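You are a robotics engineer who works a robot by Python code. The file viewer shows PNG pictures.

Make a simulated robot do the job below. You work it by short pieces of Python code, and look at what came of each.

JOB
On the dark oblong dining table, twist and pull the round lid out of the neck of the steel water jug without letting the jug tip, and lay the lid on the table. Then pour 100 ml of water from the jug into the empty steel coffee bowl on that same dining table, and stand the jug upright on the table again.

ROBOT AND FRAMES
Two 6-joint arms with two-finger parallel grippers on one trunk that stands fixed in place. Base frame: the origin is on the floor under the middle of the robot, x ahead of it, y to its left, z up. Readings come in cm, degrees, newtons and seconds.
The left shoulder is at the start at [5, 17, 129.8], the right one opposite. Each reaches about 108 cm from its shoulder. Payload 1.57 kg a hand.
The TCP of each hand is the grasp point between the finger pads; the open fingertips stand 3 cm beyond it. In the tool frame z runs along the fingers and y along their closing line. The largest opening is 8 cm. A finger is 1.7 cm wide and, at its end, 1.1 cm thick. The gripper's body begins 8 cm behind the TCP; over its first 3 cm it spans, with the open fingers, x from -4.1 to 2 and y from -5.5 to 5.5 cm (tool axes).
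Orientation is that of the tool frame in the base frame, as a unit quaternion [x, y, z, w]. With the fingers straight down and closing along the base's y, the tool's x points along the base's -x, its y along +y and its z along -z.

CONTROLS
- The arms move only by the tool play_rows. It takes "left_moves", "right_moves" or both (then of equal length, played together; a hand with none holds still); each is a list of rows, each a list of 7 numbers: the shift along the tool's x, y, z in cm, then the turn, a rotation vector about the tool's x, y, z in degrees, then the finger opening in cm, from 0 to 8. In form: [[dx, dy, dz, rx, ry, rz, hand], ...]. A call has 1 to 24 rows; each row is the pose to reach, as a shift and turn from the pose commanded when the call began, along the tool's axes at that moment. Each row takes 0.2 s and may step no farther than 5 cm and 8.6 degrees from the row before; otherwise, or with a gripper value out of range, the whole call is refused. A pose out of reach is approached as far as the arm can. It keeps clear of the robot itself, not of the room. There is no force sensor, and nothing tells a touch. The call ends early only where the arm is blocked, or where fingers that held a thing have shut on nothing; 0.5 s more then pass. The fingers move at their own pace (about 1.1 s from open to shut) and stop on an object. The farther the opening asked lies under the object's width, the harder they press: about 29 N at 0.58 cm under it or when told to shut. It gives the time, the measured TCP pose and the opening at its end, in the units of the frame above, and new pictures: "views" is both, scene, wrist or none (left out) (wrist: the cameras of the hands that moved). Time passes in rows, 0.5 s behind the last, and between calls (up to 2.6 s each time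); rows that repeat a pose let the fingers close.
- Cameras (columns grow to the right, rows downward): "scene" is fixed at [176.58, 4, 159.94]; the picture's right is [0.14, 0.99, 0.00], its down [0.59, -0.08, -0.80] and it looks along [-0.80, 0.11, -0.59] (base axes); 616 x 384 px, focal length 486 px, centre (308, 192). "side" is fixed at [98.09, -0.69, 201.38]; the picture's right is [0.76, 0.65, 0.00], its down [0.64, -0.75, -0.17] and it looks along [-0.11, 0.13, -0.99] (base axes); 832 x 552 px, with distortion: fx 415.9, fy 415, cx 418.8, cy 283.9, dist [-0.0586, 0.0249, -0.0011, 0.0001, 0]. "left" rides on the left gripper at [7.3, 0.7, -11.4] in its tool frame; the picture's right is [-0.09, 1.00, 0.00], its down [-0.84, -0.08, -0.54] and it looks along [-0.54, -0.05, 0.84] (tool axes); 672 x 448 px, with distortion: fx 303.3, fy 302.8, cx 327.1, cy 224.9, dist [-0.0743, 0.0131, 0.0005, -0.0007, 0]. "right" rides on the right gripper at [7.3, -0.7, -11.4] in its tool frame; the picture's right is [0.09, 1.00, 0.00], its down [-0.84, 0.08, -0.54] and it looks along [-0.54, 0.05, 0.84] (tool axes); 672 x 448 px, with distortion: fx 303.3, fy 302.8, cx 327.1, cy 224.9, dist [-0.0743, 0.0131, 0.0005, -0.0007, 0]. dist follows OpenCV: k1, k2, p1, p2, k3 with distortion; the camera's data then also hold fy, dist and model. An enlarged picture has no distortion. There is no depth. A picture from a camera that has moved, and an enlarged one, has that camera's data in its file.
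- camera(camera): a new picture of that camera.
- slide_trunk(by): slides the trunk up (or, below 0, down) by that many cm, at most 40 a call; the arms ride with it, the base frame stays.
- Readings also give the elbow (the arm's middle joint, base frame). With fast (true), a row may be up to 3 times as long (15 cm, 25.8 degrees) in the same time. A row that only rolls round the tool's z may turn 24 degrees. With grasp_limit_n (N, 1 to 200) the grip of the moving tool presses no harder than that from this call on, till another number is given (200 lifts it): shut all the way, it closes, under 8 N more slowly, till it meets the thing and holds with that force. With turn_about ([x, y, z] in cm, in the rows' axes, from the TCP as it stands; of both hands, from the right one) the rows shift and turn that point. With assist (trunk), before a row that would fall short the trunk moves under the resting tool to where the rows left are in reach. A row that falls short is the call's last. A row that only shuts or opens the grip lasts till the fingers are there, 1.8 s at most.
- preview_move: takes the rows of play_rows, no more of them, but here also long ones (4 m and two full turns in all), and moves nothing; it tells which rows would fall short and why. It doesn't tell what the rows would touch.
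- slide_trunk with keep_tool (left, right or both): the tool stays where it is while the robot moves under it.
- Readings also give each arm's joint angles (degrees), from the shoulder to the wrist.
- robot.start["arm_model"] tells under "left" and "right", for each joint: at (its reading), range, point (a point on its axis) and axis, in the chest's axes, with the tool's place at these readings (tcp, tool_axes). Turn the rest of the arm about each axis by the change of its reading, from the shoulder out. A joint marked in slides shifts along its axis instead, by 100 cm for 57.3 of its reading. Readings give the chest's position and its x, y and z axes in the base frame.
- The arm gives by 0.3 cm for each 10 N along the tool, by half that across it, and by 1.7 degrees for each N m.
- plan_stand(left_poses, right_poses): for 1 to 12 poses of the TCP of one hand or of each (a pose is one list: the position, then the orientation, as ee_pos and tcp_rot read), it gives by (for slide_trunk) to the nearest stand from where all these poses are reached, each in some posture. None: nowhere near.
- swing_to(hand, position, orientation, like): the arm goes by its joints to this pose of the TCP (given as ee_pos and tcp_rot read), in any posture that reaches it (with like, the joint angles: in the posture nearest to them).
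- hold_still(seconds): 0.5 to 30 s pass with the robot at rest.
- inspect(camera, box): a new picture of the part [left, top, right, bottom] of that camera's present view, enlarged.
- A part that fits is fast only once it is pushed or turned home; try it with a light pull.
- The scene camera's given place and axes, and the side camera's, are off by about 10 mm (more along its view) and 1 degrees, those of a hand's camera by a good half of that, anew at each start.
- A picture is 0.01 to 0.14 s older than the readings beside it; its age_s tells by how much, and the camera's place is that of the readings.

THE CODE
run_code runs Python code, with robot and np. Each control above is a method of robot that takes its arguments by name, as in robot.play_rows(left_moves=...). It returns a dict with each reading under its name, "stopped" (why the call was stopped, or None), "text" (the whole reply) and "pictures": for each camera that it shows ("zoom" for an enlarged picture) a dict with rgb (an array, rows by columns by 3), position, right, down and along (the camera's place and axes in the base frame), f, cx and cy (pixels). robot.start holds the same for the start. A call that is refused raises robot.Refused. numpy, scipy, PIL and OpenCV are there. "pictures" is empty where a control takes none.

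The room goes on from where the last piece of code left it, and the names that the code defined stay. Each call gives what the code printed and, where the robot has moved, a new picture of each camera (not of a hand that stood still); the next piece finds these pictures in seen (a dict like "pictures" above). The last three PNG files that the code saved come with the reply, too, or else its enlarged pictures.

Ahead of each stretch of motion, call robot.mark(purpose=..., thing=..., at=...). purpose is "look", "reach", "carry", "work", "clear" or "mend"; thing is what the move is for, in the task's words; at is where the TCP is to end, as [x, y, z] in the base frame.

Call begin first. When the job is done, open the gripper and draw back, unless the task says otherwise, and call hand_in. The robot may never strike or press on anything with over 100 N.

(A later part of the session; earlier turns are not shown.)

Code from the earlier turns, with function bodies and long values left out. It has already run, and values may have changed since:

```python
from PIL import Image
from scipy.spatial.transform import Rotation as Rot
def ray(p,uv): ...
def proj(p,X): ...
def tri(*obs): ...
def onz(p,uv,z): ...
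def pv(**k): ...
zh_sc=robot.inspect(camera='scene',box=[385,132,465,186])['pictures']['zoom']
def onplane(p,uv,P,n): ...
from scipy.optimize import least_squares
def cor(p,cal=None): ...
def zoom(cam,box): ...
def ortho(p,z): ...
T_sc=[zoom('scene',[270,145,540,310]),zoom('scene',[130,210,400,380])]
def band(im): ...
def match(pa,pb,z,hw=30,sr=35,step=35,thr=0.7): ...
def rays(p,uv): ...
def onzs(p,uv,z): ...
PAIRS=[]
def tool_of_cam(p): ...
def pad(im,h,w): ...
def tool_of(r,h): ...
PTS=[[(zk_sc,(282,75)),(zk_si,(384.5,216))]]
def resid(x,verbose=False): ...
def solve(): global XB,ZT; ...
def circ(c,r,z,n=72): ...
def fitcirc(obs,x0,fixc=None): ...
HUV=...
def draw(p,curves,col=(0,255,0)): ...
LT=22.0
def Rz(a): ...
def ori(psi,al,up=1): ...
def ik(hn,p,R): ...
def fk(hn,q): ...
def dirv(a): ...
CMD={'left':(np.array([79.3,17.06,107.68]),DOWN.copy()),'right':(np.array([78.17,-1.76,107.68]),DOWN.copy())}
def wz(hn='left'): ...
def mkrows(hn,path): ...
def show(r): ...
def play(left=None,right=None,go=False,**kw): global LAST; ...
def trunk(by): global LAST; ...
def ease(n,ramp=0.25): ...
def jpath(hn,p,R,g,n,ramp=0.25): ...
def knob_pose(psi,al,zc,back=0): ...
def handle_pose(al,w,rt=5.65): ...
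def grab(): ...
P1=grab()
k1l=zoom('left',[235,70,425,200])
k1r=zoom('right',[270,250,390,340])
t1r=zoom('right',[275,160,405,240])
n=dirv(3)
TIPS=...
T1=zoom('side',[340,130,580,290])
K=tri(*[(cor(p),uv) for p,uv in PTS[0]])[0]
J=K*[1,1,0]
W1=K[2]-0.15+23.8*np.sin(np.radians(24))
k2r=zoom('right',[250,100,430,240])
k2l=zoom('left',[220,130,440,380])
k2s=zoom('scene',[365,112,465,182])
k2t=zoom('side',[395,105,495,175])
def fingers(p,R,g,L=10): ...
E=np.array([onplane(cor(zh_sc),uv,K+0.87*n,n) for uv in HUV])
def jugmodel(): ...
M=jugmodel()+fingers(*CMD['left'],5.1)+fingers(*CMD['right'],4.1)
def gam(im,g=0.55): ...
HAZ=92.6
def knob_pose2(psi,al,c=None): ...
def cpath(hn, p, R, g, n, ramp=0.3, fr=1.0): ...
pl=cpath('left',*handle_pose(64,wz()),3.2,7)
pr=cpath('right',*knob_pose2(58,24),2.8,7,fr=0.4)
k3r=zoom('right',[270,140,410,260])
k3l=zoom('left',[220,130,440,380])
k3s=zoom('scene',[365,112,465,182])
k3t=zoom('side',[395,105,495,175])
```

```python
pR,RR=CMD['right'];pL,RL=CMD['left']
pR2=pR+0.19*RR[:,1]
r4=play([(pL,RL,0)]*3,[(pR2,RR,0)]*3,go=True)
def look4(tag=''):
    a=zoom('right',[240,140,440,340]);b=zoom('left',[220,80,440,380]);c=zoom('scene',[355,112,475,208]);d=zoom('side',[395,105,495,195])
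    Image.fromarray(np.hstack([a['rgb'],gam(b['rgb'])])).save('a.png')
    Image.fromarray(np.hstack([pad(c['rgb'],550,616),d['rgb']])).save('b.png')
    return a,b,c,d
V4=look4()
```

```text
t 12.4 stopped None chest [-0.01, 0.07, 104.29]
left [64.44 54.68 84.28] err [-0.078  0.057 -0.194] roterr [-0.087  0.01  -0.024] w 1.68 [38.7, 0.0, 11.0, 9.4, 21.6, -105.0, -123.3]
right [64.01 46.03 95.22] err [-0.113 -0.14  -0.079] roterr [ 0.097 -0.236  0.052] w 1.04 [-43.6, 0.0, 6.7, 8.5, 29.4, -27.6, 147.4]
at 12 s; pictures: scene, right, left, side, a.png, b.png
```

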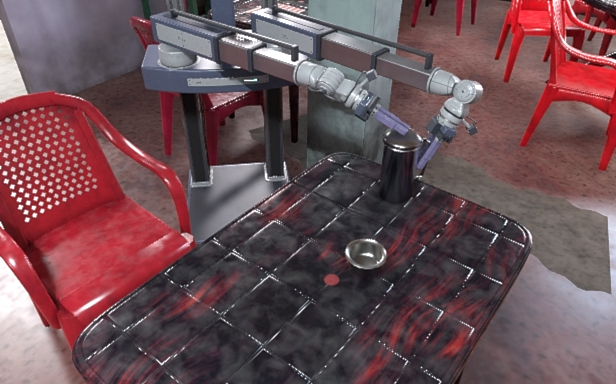

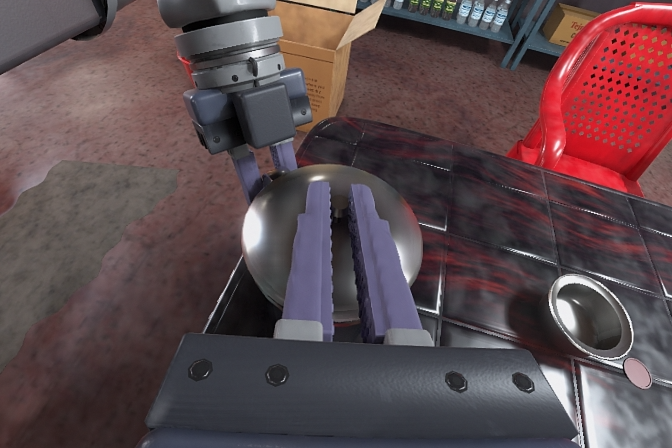

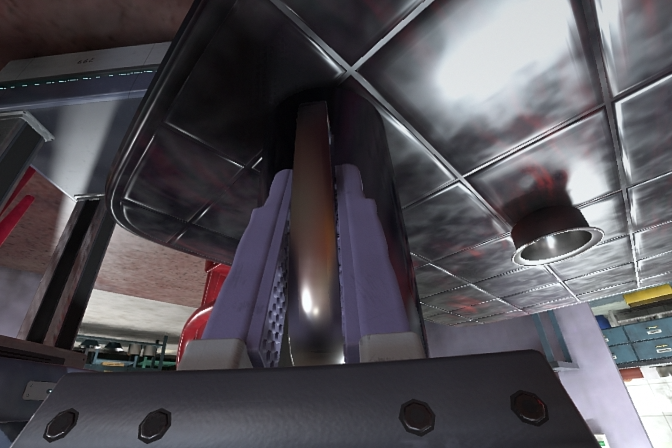

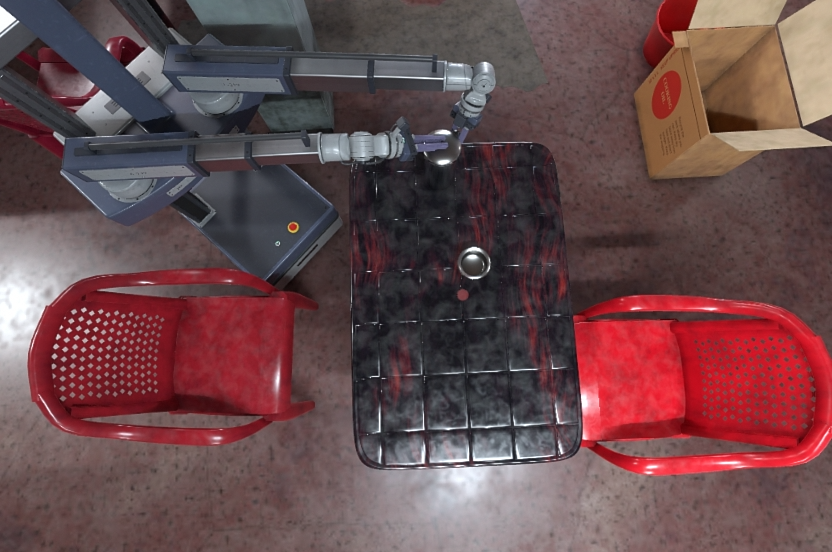

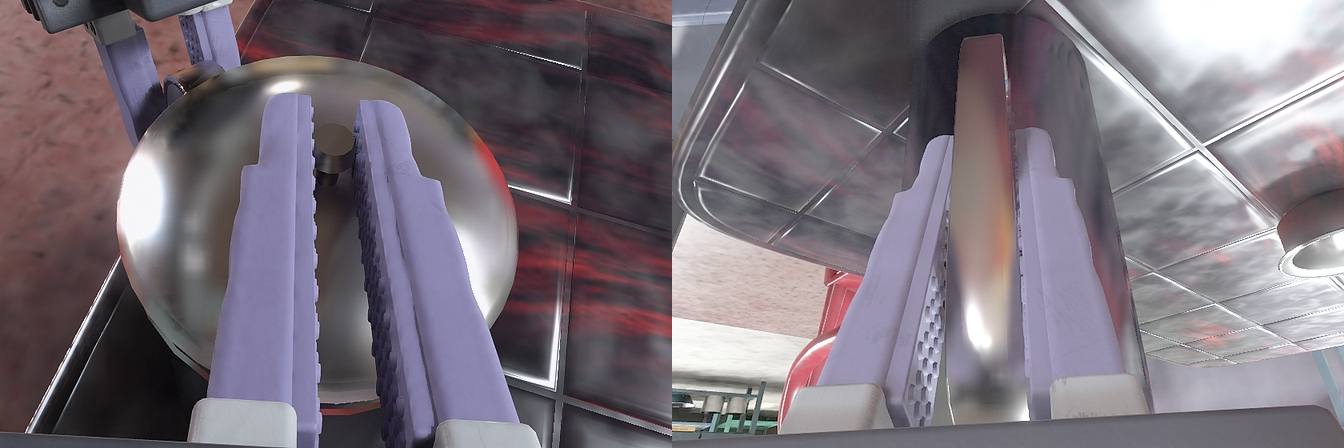

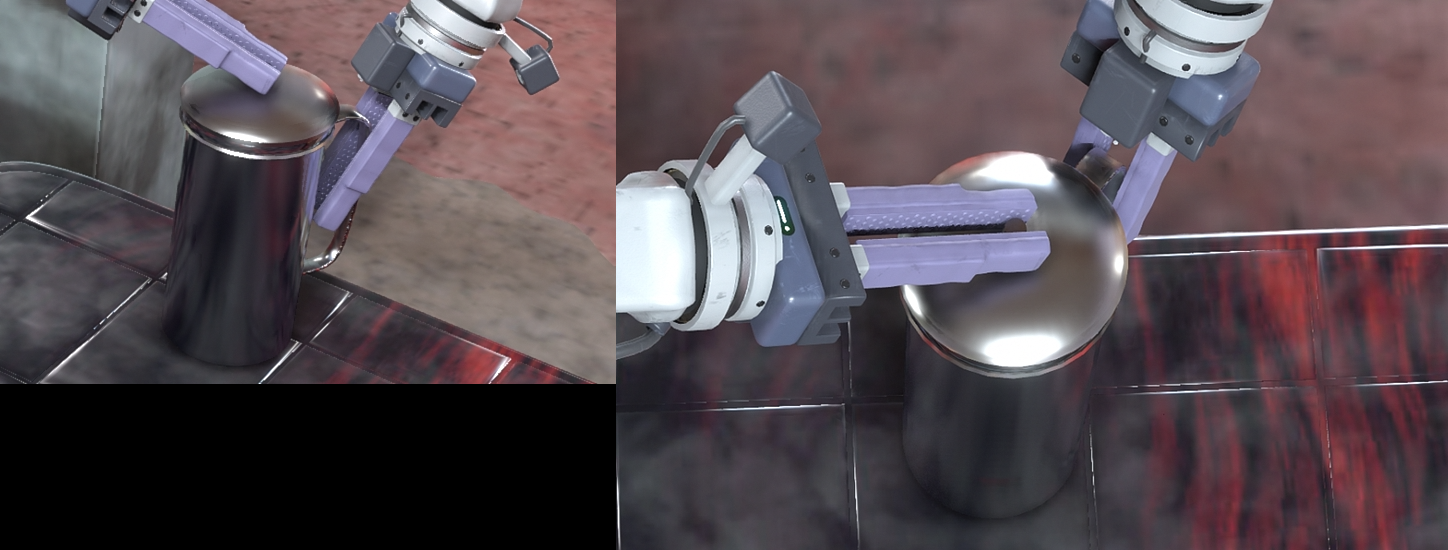

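```python
KC=CMD['right'][0]+1.8*CMD['right'][1][:,2]
pr=[(*knob_pose2(58+30*s,24-2.8*max(0,(s-0.2)/0.8),KC),0) for s in ease(12,0.2)]
_=play(right=pr)
robot.mark(purpose='work',thing='the round lid: twist and pull it out of the neck of the jug',at=[float(v) for v in pr[-1][0]])
r5=play(right=pr,go=True)
V5=look4()
```

```text
right 12 max step [0.158 3.124] end q [ 35.597  72.805  63.916  55.332 105.56  104.247]
every row is in reach
t 15.1 stopped None chest [0.01, 0.07, 104.29]
left [64.47 54.67 84.28] err [-0.048  0.047 -0.194] roterr [-0.167  0.051 -0.201] w 1.68 [38.7, 0.0, 11.0, 9.4, 21.6, -105.1, -123.4]
right [64.84 45.83 96.35] err [-0.096 -0.057  0.058] roterr [ 0.111  0.161 -0.245] w 1.04 [-35.5, 0.0, 8.5, 10.2, 64.2, -55.3, 105.5]
at 15 s; pictures: scene, right, side, a.png, b.png
```

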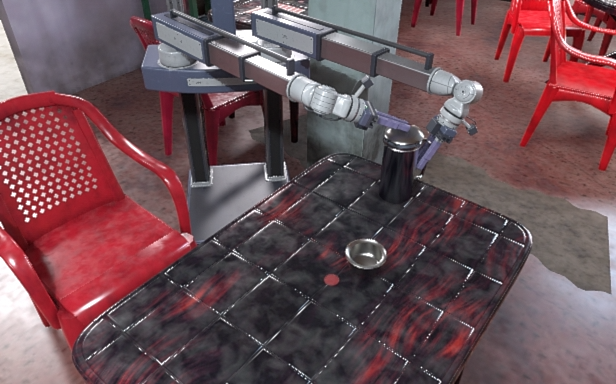

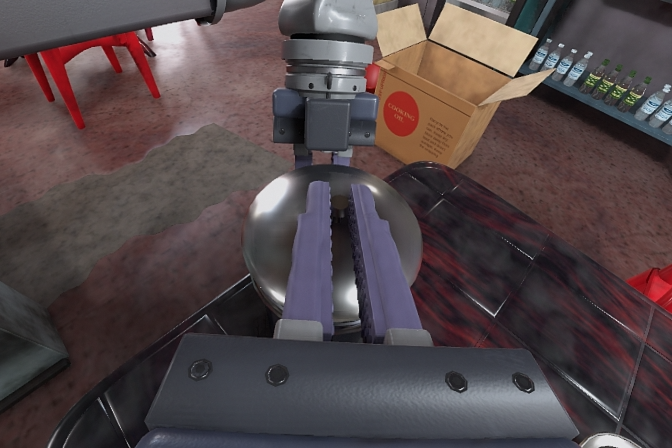

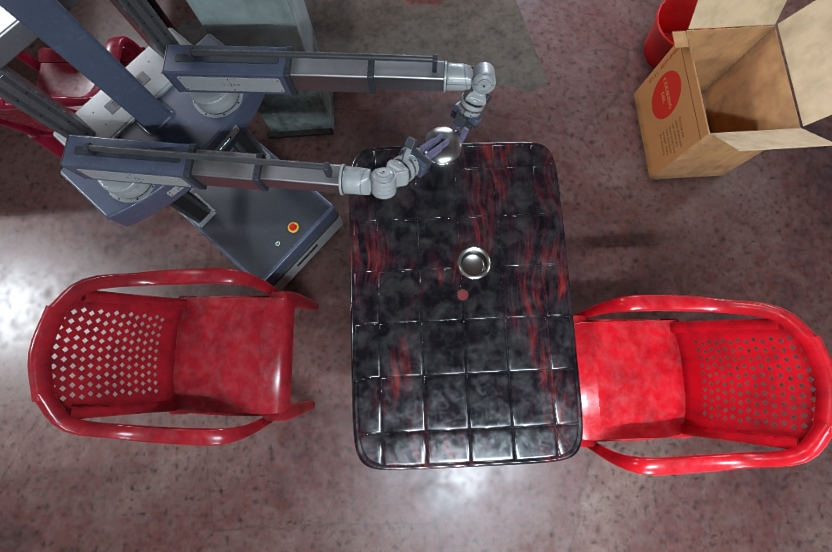

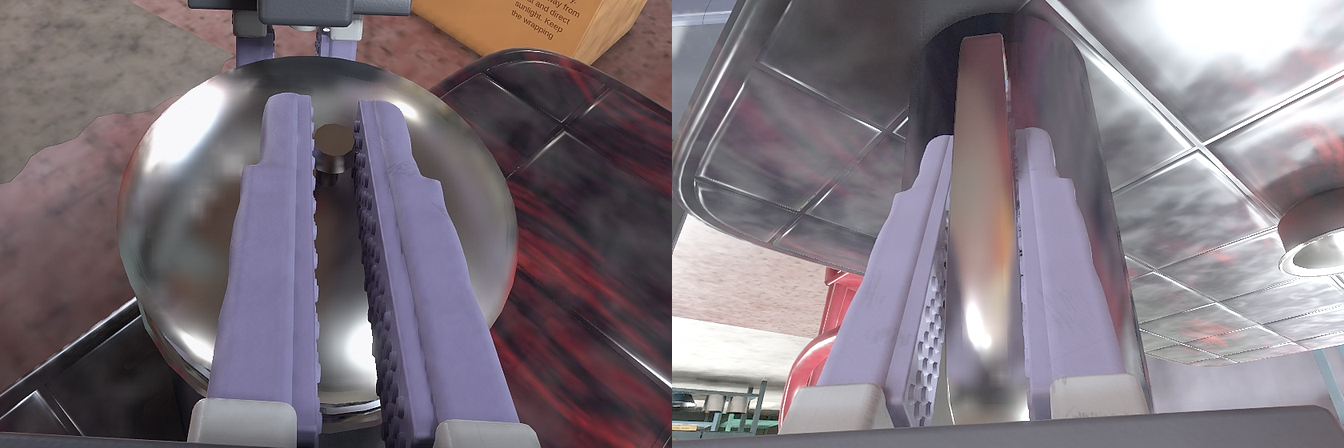

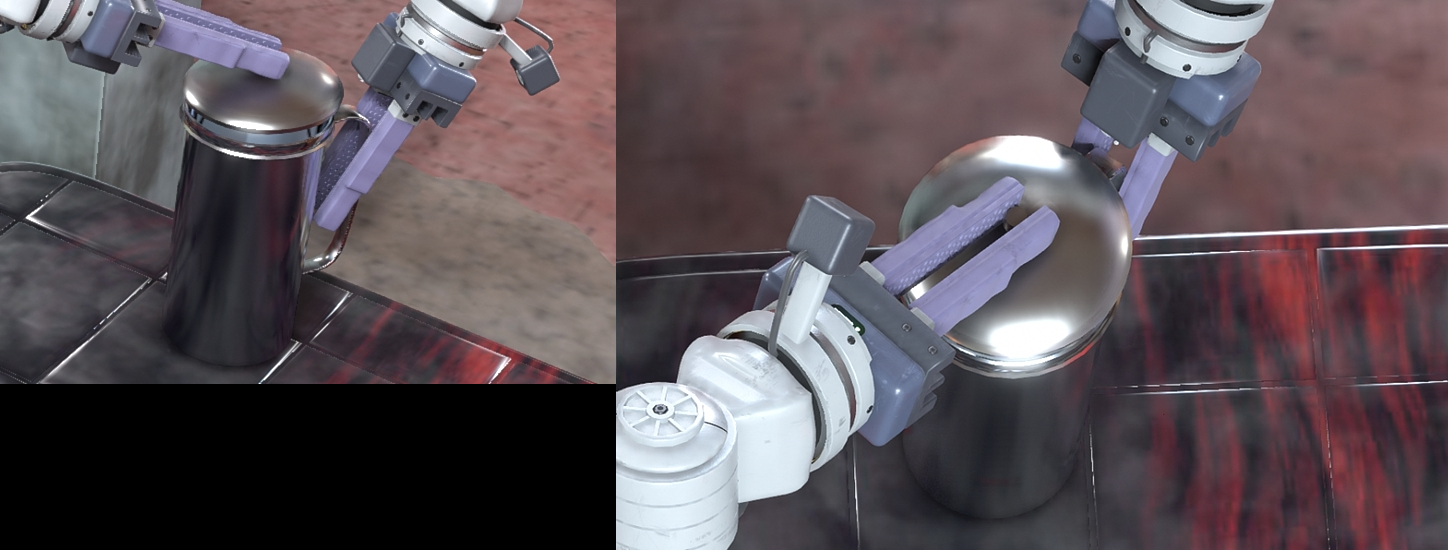

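```python
def pull_pose(psi,al,f=1):
    zk=wz('right')-23.8*np.sin(np.radians(al))
    return knob_pose2(psi,al,KC-f*np.tan(np.radians(24-al))*(zk-90.5)*dirv(psi))
pr=[(*pull_pose(88-20*s,21.2-4.7*s,min(1,s/0.3)),0) for s in ease(10,0.2)]
robot.mark(purpose='work',thing='the round lid: twist and pull it out of the neck of the jug',at=[float(v) for v in pr[-1][0]])
_=play(right=pr)
r6=play(right=pr,go=True)
V6=look4()
z6=zoom('scene',[368,112,448,168]);Image.fromarray(z6['rgb']).resize((1232,768),Image.BICUBIC).save('c.png')
```

```text
right 10 max step [0.302 2.568] end q [ 39.789  66.477  57.928  32.336 117.899 104.247]
every row is in reach
t 17.6 stopped None chest [0.0, 0.07, 104.29]
left [64.47 54.67 84.28] err [-0.048  0.047 -0.194] roterr [-0.167  0.051 -0.201] w 1.68 [38.7, 0.0, 11.0, 9.4, 21.6, -105.1, -123.4]
right [63.94 44.99 97.98] err [-0.063 -0.121 -0.019] roterr [ 0.138  0.157 -0.036] w 1.04 [-39.6, 0.0, 6.7, 8.4, 58.6, -32.6, 117.4]
at 18 s; pictures: scene, right, side, a.png, b.png, c.png
```

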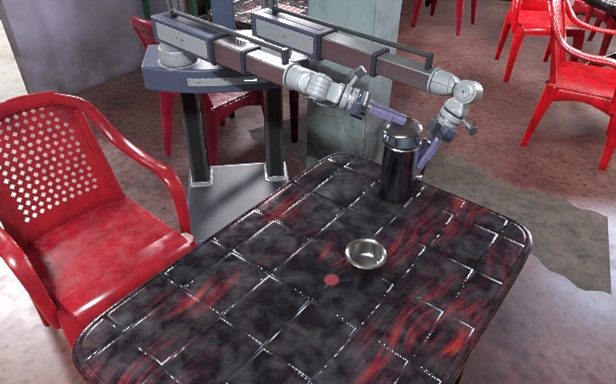

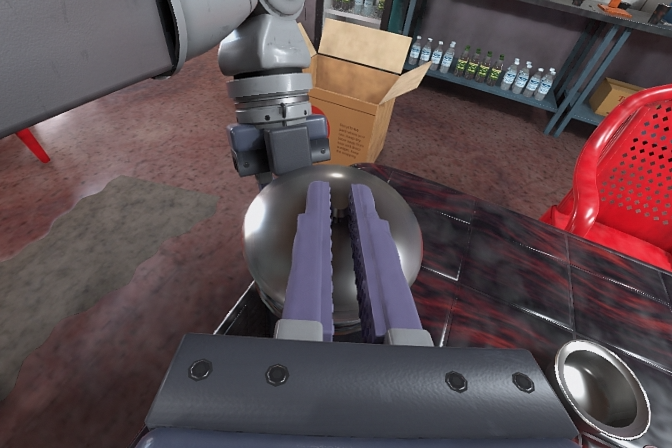

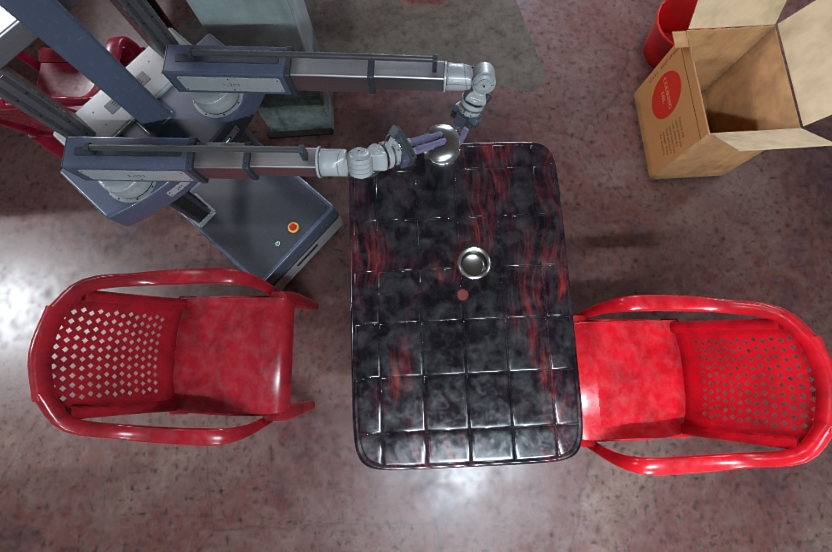

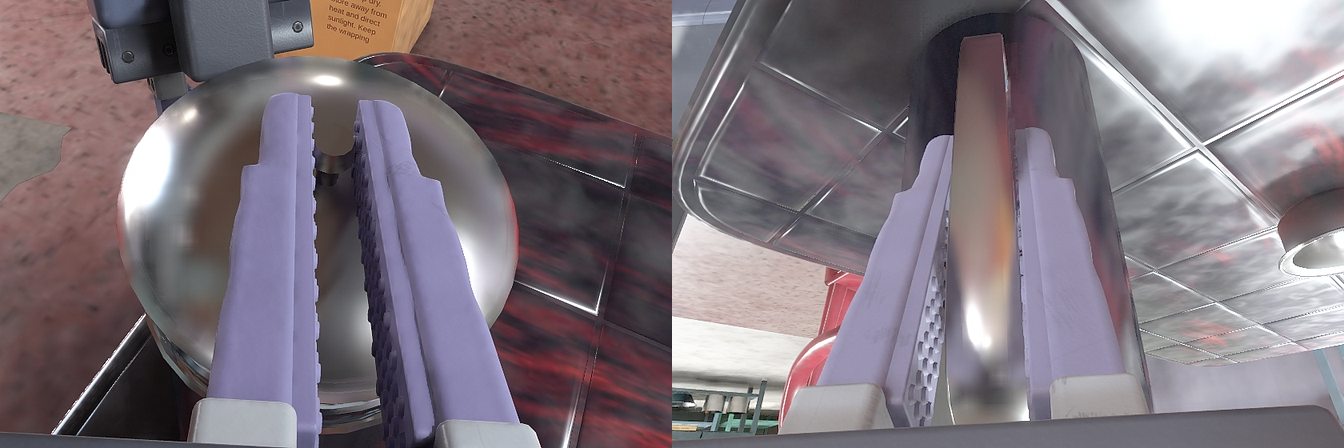

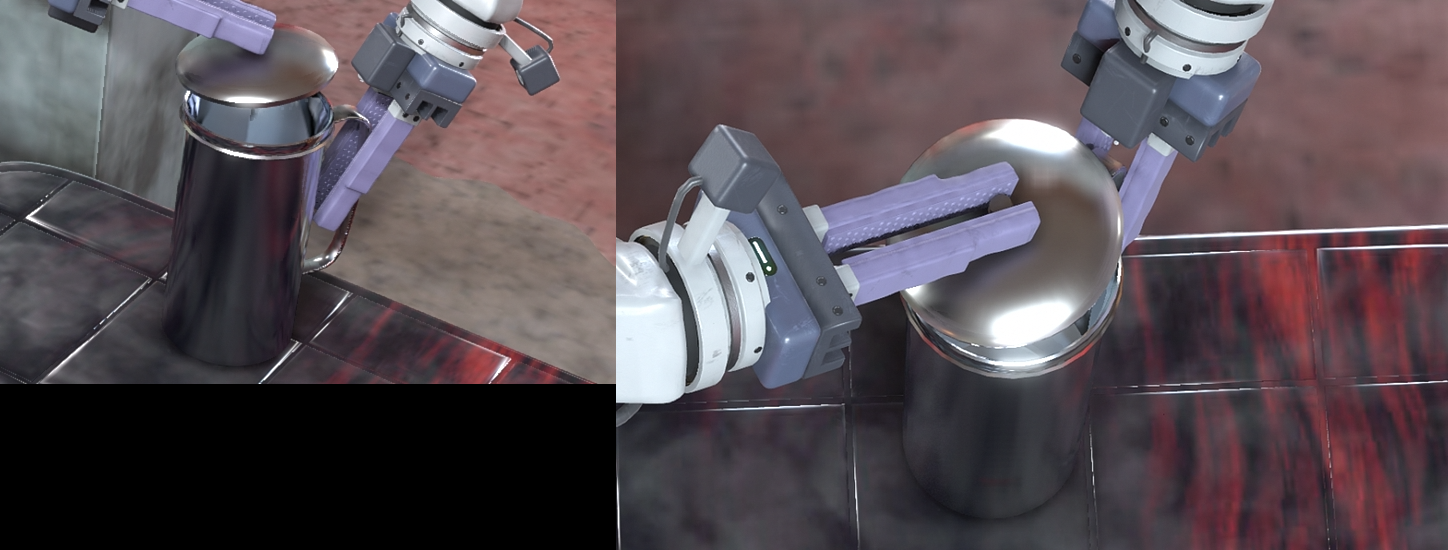

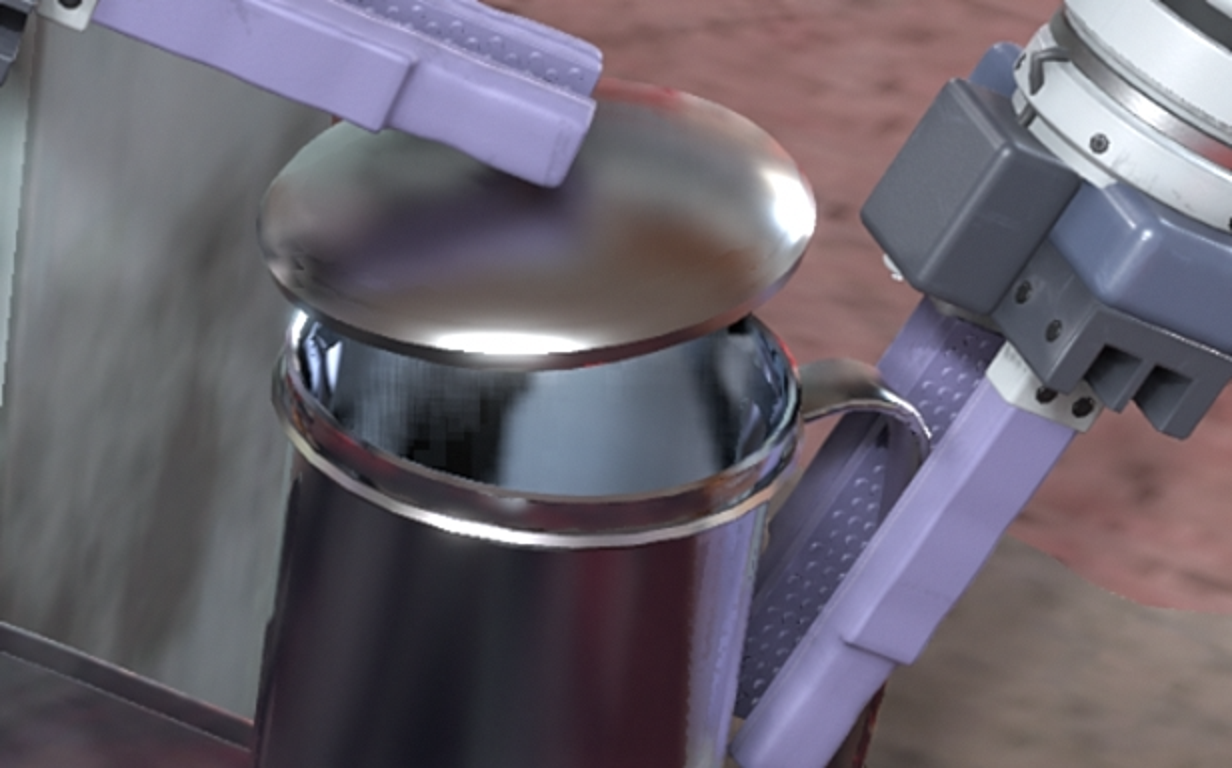

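```python
e0=onz(cor(T1),(150,61),ZT);e1=onz(cor(T1),(640,43),ZT);ed=(e1-e0)/np.linalg.norm(e1-e0);en=np.array([-ed[1],ed[0],0]);print(e0,e1,en,'jug',(J-e0)@en)
P6=grab()
sc,si=cor(P6['scene']),cor(P6['side'])
zc1=zoom('scene',[0,0,300,250]);zc2=zoom('side',[20,120,340,340])
for uv in [(100,282),(150,273),(200,269),(250,274),(290,292)]:
    print('arm rest',onz(si,uv,62),onz(si,uv,72))
print('chest corner',onz(si,(107,217),93),onz(si,(126,226),86))
pL,RL=CMD['left']
offL=9*dirv(HAZ)+8.5*en
pts=np.array([[x,y,z] for x in(-.9,.9) for y in(-4,4) for z in(3,-8)]+[[x,y,-8] for x in(-4.1,2) for y in(-5.5,5.5)])
W=pts@RL.T+pL+offL;print(np.c_[(W-e0)@en,W[:,2]-19.7].T)
print(ik('left',pL+offL,RL))
LAY=np.array([82,15,0.]);print(ik('right',*knob_pose2(55,24,LAY)))
```

```text
[43.584 43.628 71.921] [79.009 76.941 71.921] [-0.685  0.728  0.   ] jug -11.616147164953684
arm rest [ -1.94  -55.109  62.   ] [  5.261 -51.215  72.   ]
arm rest [  9.294 -41.095  62.   ] [ 15.689 -38.207  72.   ]
arm rest [ 21.78  -28.378  62.   ] [ 27.278 -26.404  72.   ]
arm rest [ 36.382 -18.05   62.   ] [ 40.831 -16.818  72.   ]
arm rest [ 51.257 -13.428  62.   ] [ 54.638 -12.528  72.   ]
chest corner [  7.896 -29.417  93.   ] [  8.579 -29.327  86.   ]
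[[ 9.992 13.651  4.782  8.441 11.22  14.879  6.009  9.668 12.446  5.281 16.606  9.442]
 [62.472 72.359 62.472 72.359 61.683 71.57  61.683 71.57  73.762 73.762 71.087 71.087]]
[ 49.762  81.783 -18.347 108.751 134.107 104.247]
[ 12.397  66.049  56.666  47.745 113.859 104.247]
at 18 s; pictures: 077_zoom.png, 078_zoom.png
```

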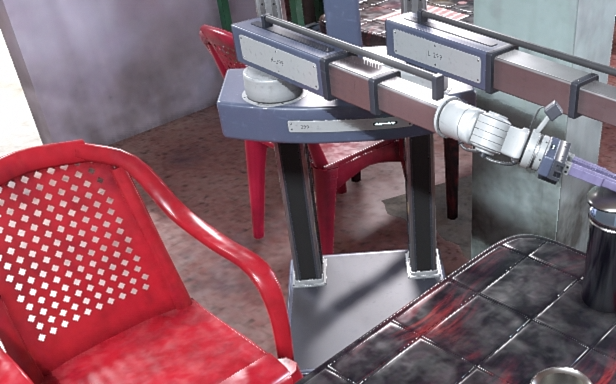

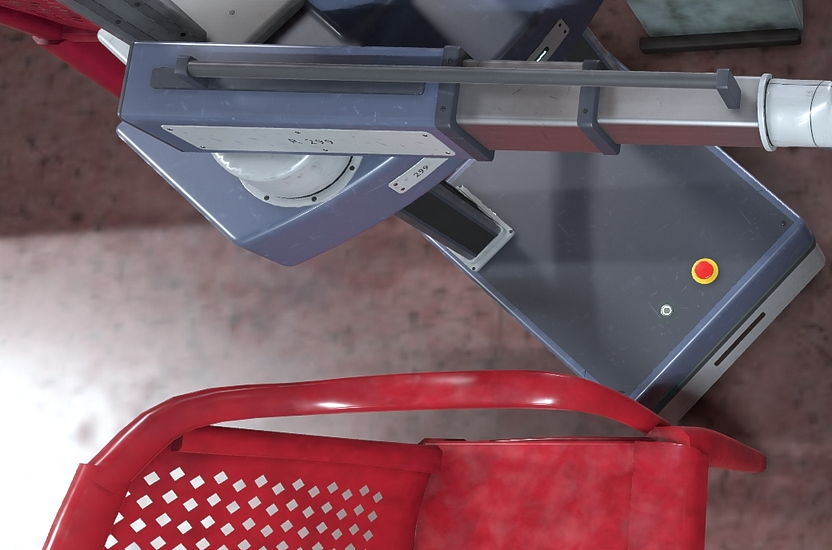

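```python
N=16;ss=ease(N,0.3)
k0=CMD['right'][0]+1.8*CMD['right'][1][:,2]
def sm(x):x=np.clip(x,0,1);return x*x*(3-2*x)
pr=[]
for s in ss:
    al=16.5-1.0*sm(s/0.08)+8.5*sm((s-0.35)/0.65)
    pr.append((*knob_pose2(68-13*s,al,k0+s*(LAY-k0)),0))
pl=[(pL,RL,0)]*3+[(pL,RL,4.5)]*3
c1=9*dirv(HAZ)
for s in ease(10,0.35): pl.append((pL+2*s*(1-s)*c1+s*s*offL,RL,4.5))
_=play(pl,pr)
if _ and 'every row' in _['text']:
    robot.mark(purpose='carry',thing='the round lid, to lay it on the table',at=[float(pr[-1][0][0]),float(pr[-1][0][1]),75.9])
    r7=play(pl,pr,go=True)
    z7=zoom('side',[410,120,475,185]);z7s=zoom('scene',[355,112,475,208]);z7l=zoom('scene',[240,110,340,180])
```

```text
left 16 max step [2.569 0.   ] end q [ 49.762  81.783 -18.347 108.751 134.107 104.247]
right 16 max step [3.247 2.067] end q [ 12.397  66.049  56.666  47.745 113.859 104.247]
every row is in reach
t 21.8 stopped None chest [0.03, 0.18, 104.26]
left [58.37 69.76 84.34] err [ 0.084 -0.046 -0.134] roterr [-0.068 -0.007 -0.105] w 4.48 [49.7, 0.0, 12.7, 11.2, 18.4, -108.7, -134.2]
right [81.01 13.49 95.26] err [-0.047 -0.163 -0.039] roterr [ 0.028 -0.255  0.022] w 1.04 [-12.2, 0.0, 6.6, 8.2, 57.0, -47.9, 113.3]
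at 22 s; pictures: scene, right, left, side, 081_zoom.png, 082_zoom.png, 083_zoom.png
```

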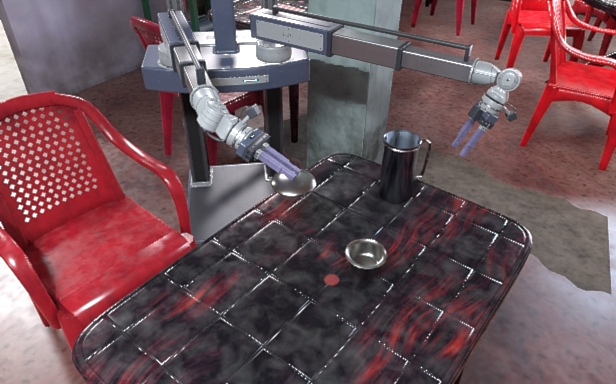

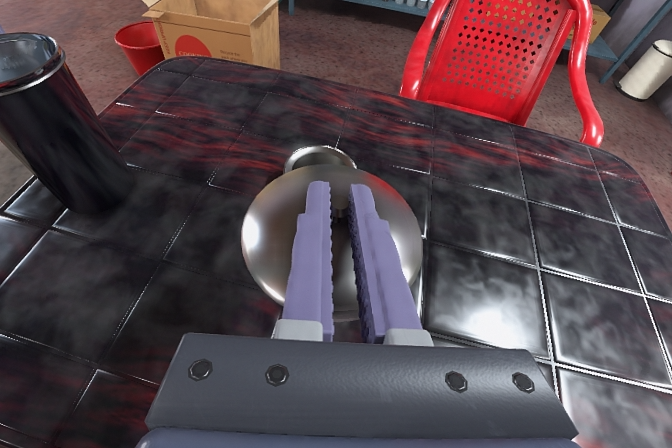

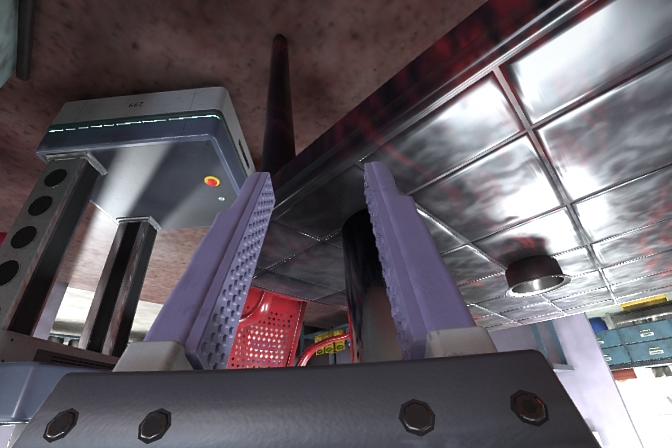

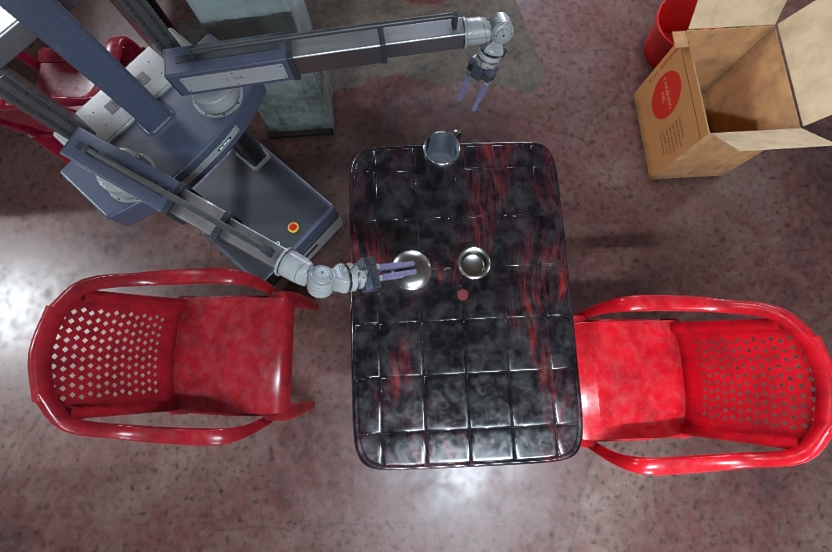

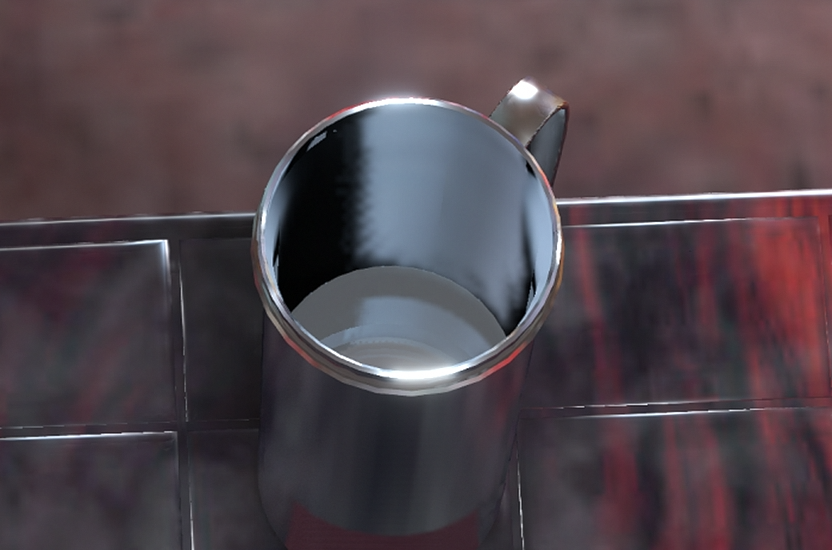

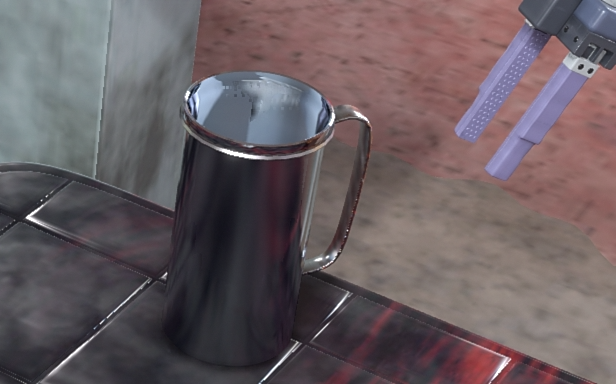

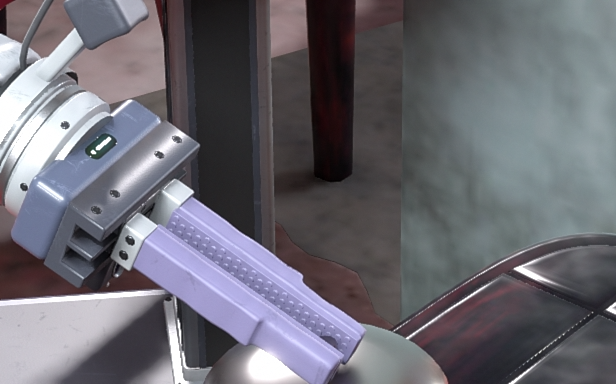

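```python
z7r=zoom('right',[0,20,180,230])
print('neck top',fitcirc([(z7,[(405,100),(258,235),(556,235),(408,376),(305,135),(505,135),(305,335),(510,338)]),(z7s,[(255,72),(182,104),(333,115),(262,146)])],[*K[:2],91.7,5.1]))
wuv=[(385,265),(330,279),(291,313),(440,275),(480,300),(507,335)]
for rr in(4.5,4.6,4.7):
    s=least_squares(lambda x:np.hypot(*(onzs(cor(z7),wuv,x[0])[:,:2]-K[:2]).T)-rr,[80]);print('water',rr,s.x,s.fun)
print(fitcirc([(z7,wuv)],[*K[:2],80,4.6],K[:2]))
r8=trunk(-18.4)
z8s=zoom('scene',[250,205,340,275]);z8t=zoom('side',[370,245,450,305])
```

```text
neck top (array([64.8  , 47.729, 91.351,  5.099]), np.float64(0.1619025208442917))
water 4.5 [81.03] [-0.044 -0.013 -0.019 -0.037  0.034  0.146]
water 4.6 [80.797] [-0.022 -0.011 -0.055 -0.019  0.029  0.108]
water 4.7 [80.564] [-0.001 -0.009 -0.09  -0.002  0.025  0.073]
(array([64.833, 47.665, 80.589,  4.689]), np.float64(0.08624512288880926))
t 24.3 stopped None chest [0.01, 0.19, 85.93]
left [58.24 69.7  66.15] err [-0.046 -0.106  0.076] roterr [-0.068 -0.007 -0.105] w 4.48 [49.8, 0.0, 12.7, 11.2, 18.4, -108.7, -134.3]
right [81.04 13.45 76.94] err [-0.017 -0.203  0.041] roterr [-0.034 -0.001 -0.05 ] w 1.04 [-12.2, 0.0, 6.7, 8.2, 56.9, -48.0, 113.6]
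at 24 s; pictures: scene, right, left, side, 085_zoom.png, 087_zoom.png, 088_zoom.png
```

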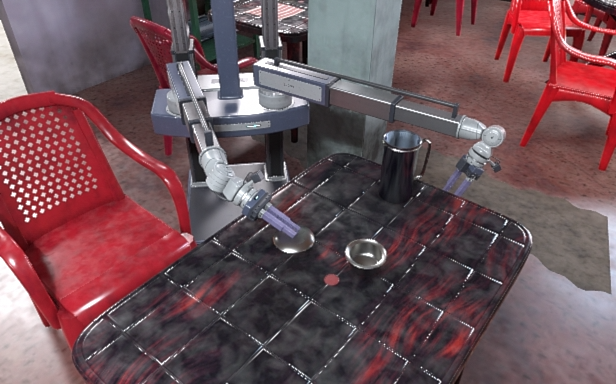

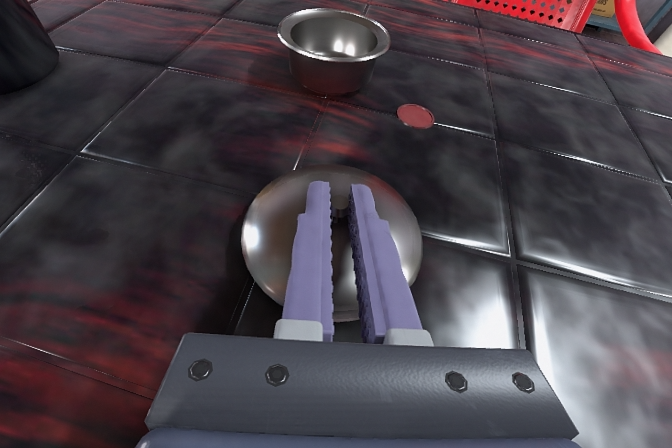

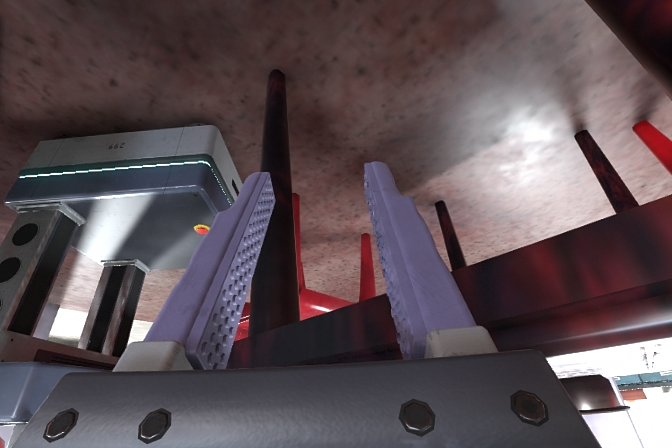

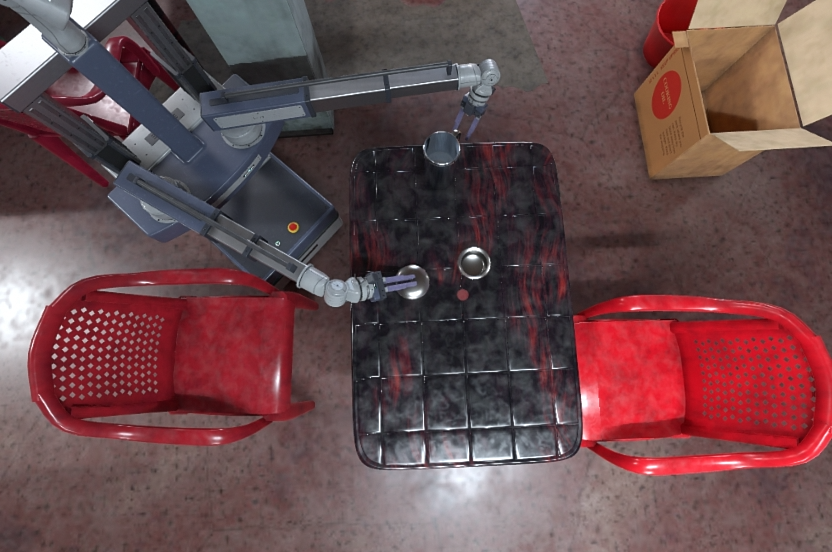

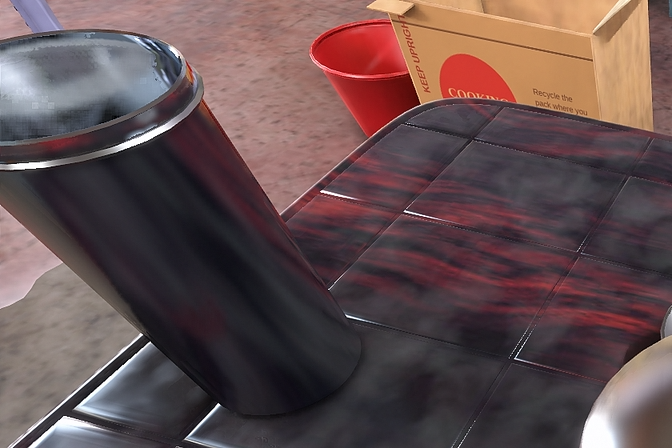

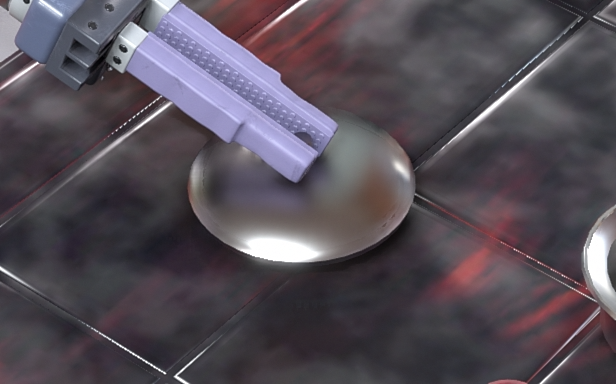

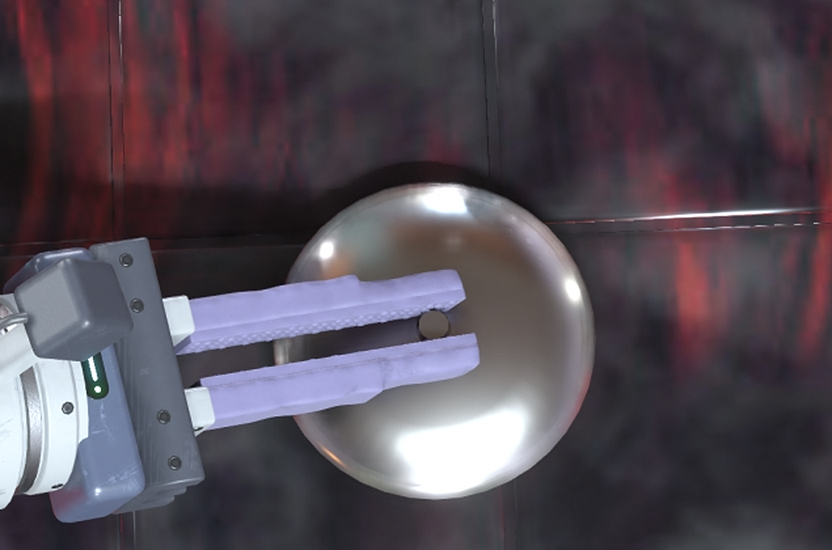

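```python
z8b=zoom('right',[260,0,410,105]);z8r=zoom('right',[240,140,440,340])
r9=trunk(-1.15)
z9s=zoom('scene',[250,205,340,275]);z9t=zoom('side',[370,245,450,305]);z9r=zoom('right',[240,140,440,340])
Image.fromarray(np.hstack([z8r['rgb'],z9r['rgb']])).save('a.png')
Image.fromarray(np.hstack([pad(z9s['rgb'],550,616),z9t['rgb']])).save('b.png')
Image.fromarray(gam(z8b['rgb'],0.7)).save('c.png')
```

```text
t 25.3 stopped None chest [-0.06, 0.11, 84.82]
left [58.25 69.59 64.96] err [-0.036 -0.216  0.036] roterr [-0.159 -0.265 -0.128] w 4.48 [49.8, 0.0, 12.7, 11.2, 18.4, -108.7, -134.3]
right [80.86 13.46 76.1 ] err [-0.197 -0.193  0.351] roterr [ 0.74  -0.459 -0.179] w 1.04 [-12.1, 0.0, 6.6, 8.2, 57.8, -47.7, 113.1]
at 25 s; pictures: scene, right, left, side, a.png, b.png, c.png
```

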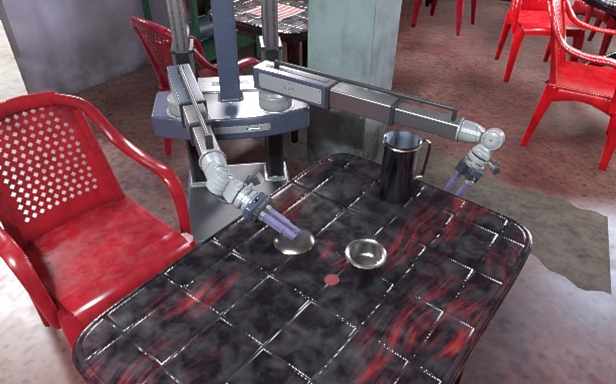

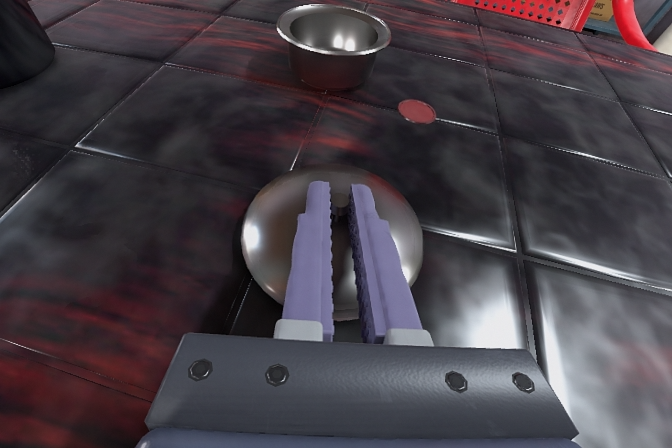

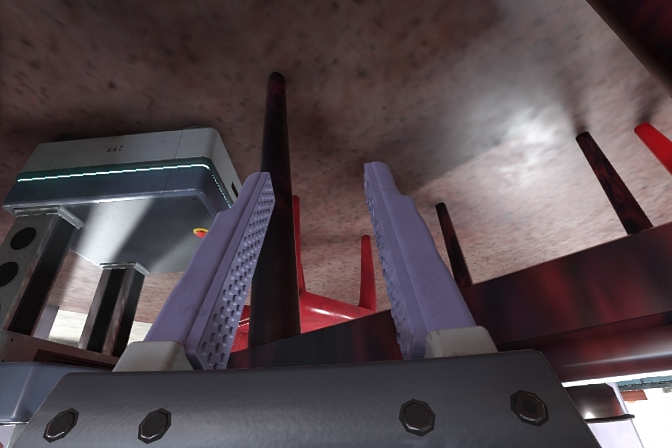

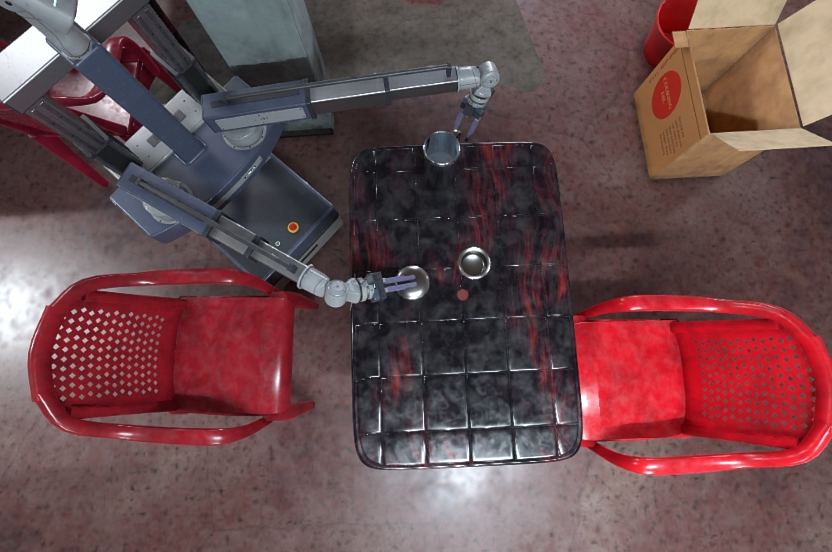

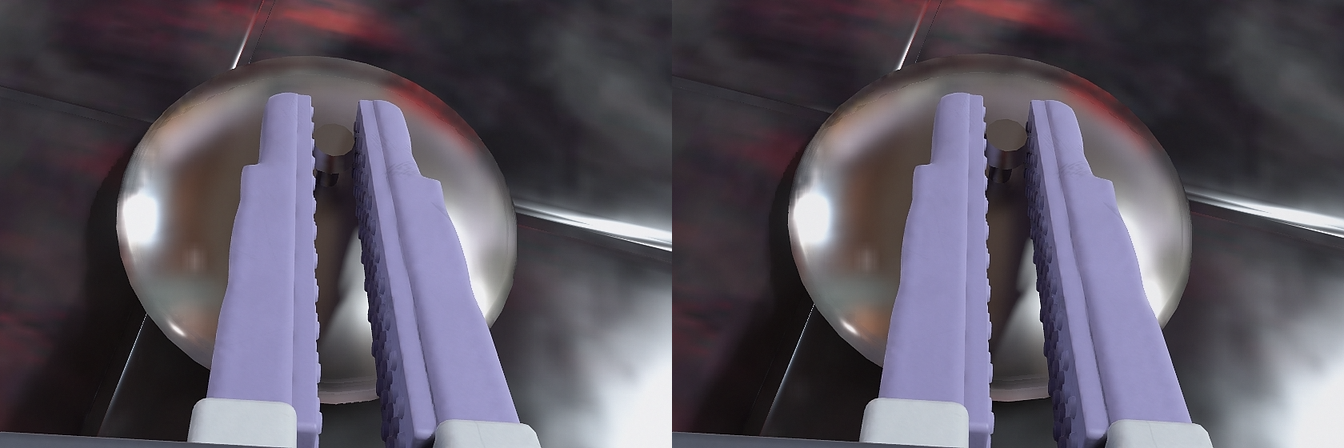

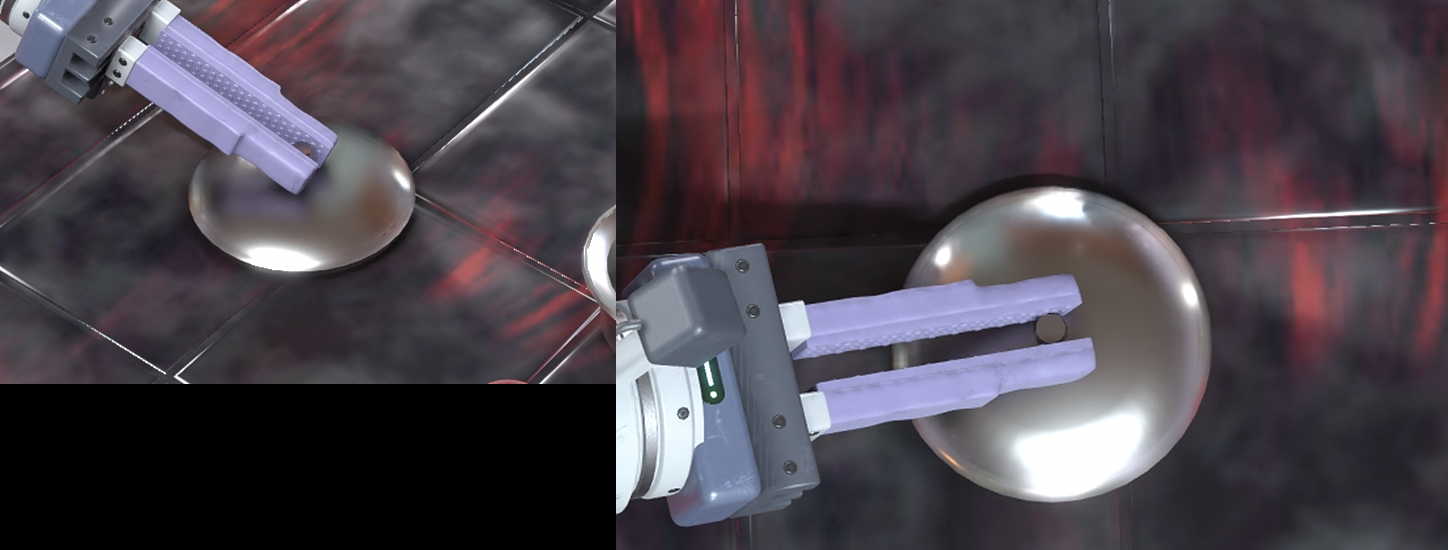

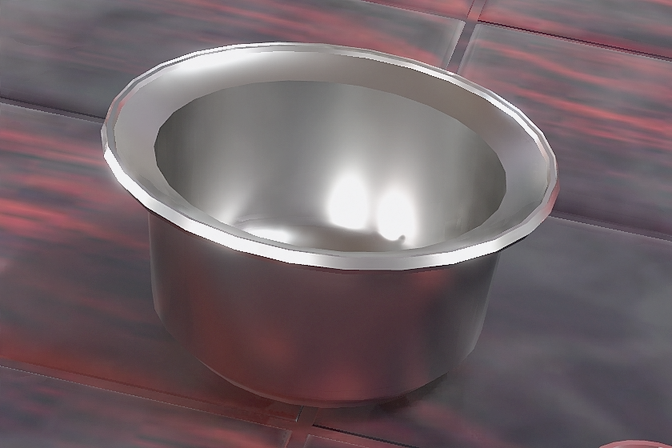

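```python
ALB=66;W2=81.2+25*np.sin(np.radians(ALB))
p,R=knob_pose2(55,23.0,LAY)
robot.mark(purpose='clear',thing='the round lid, laid on the table',at=[float(p[0]),float(p[1]),float(p[2]+W2-wz())])
r10=play(right=[(p,R,0),(p,R,8)],go=True)
r11=trunk(W2-wz())
z11s=zoom('scene',[250,205,400,295]);z11r=zoom('right',[250,120,410,240]);z11t=zoom('side',[410,120,475,185])
print(np.abs(z11t['rgb'].astype(float)-z7['rgb']).mean())
```

```text
t 26.7 stopped None chest [-0.05, 0.17, 84.8]
left [58.18 69.73 64.86] err [-0.106 -0.076 -0.064] roterr [ 0.091 -0.04  -0.262] w 4.48 [49.7, 0.0, 12.7, 11.2, 18.4, -108.7, -134.3]
right [81.01 13.38 76.12] err [-0.04  -0.263  0.019] roterr [-0.105  0.031 -0.05 ] w 8.0 [-12.0, 0.0, 6.6, 8.2, 58.0, -47.7, 112.8]
t 29.4 stopped None chest [0.06, 0.12, 104.09]
left [58.3  69.79 84.12] err [ 0.014 -0.016 -0.145] roterr [ 0.091 -0.04  -0.262] w 4.48 [49.7, 0.0, 12.7, 11.1, 18.3, -108.7, -134.3]
right [81.02 13.45 95.34] err [-0.03  -0.193 -0.103] roterr [-0.076  0.046  0.091] w 8.0 [-12.1, 0.0, 6.6, 8.2, 58.2, -47.6, 112.7]
0.876426282051282
at 29 s; pictures: scene, right, left, side, 099_zoom.png, 100_zoom.png, 101_zoom.png
```

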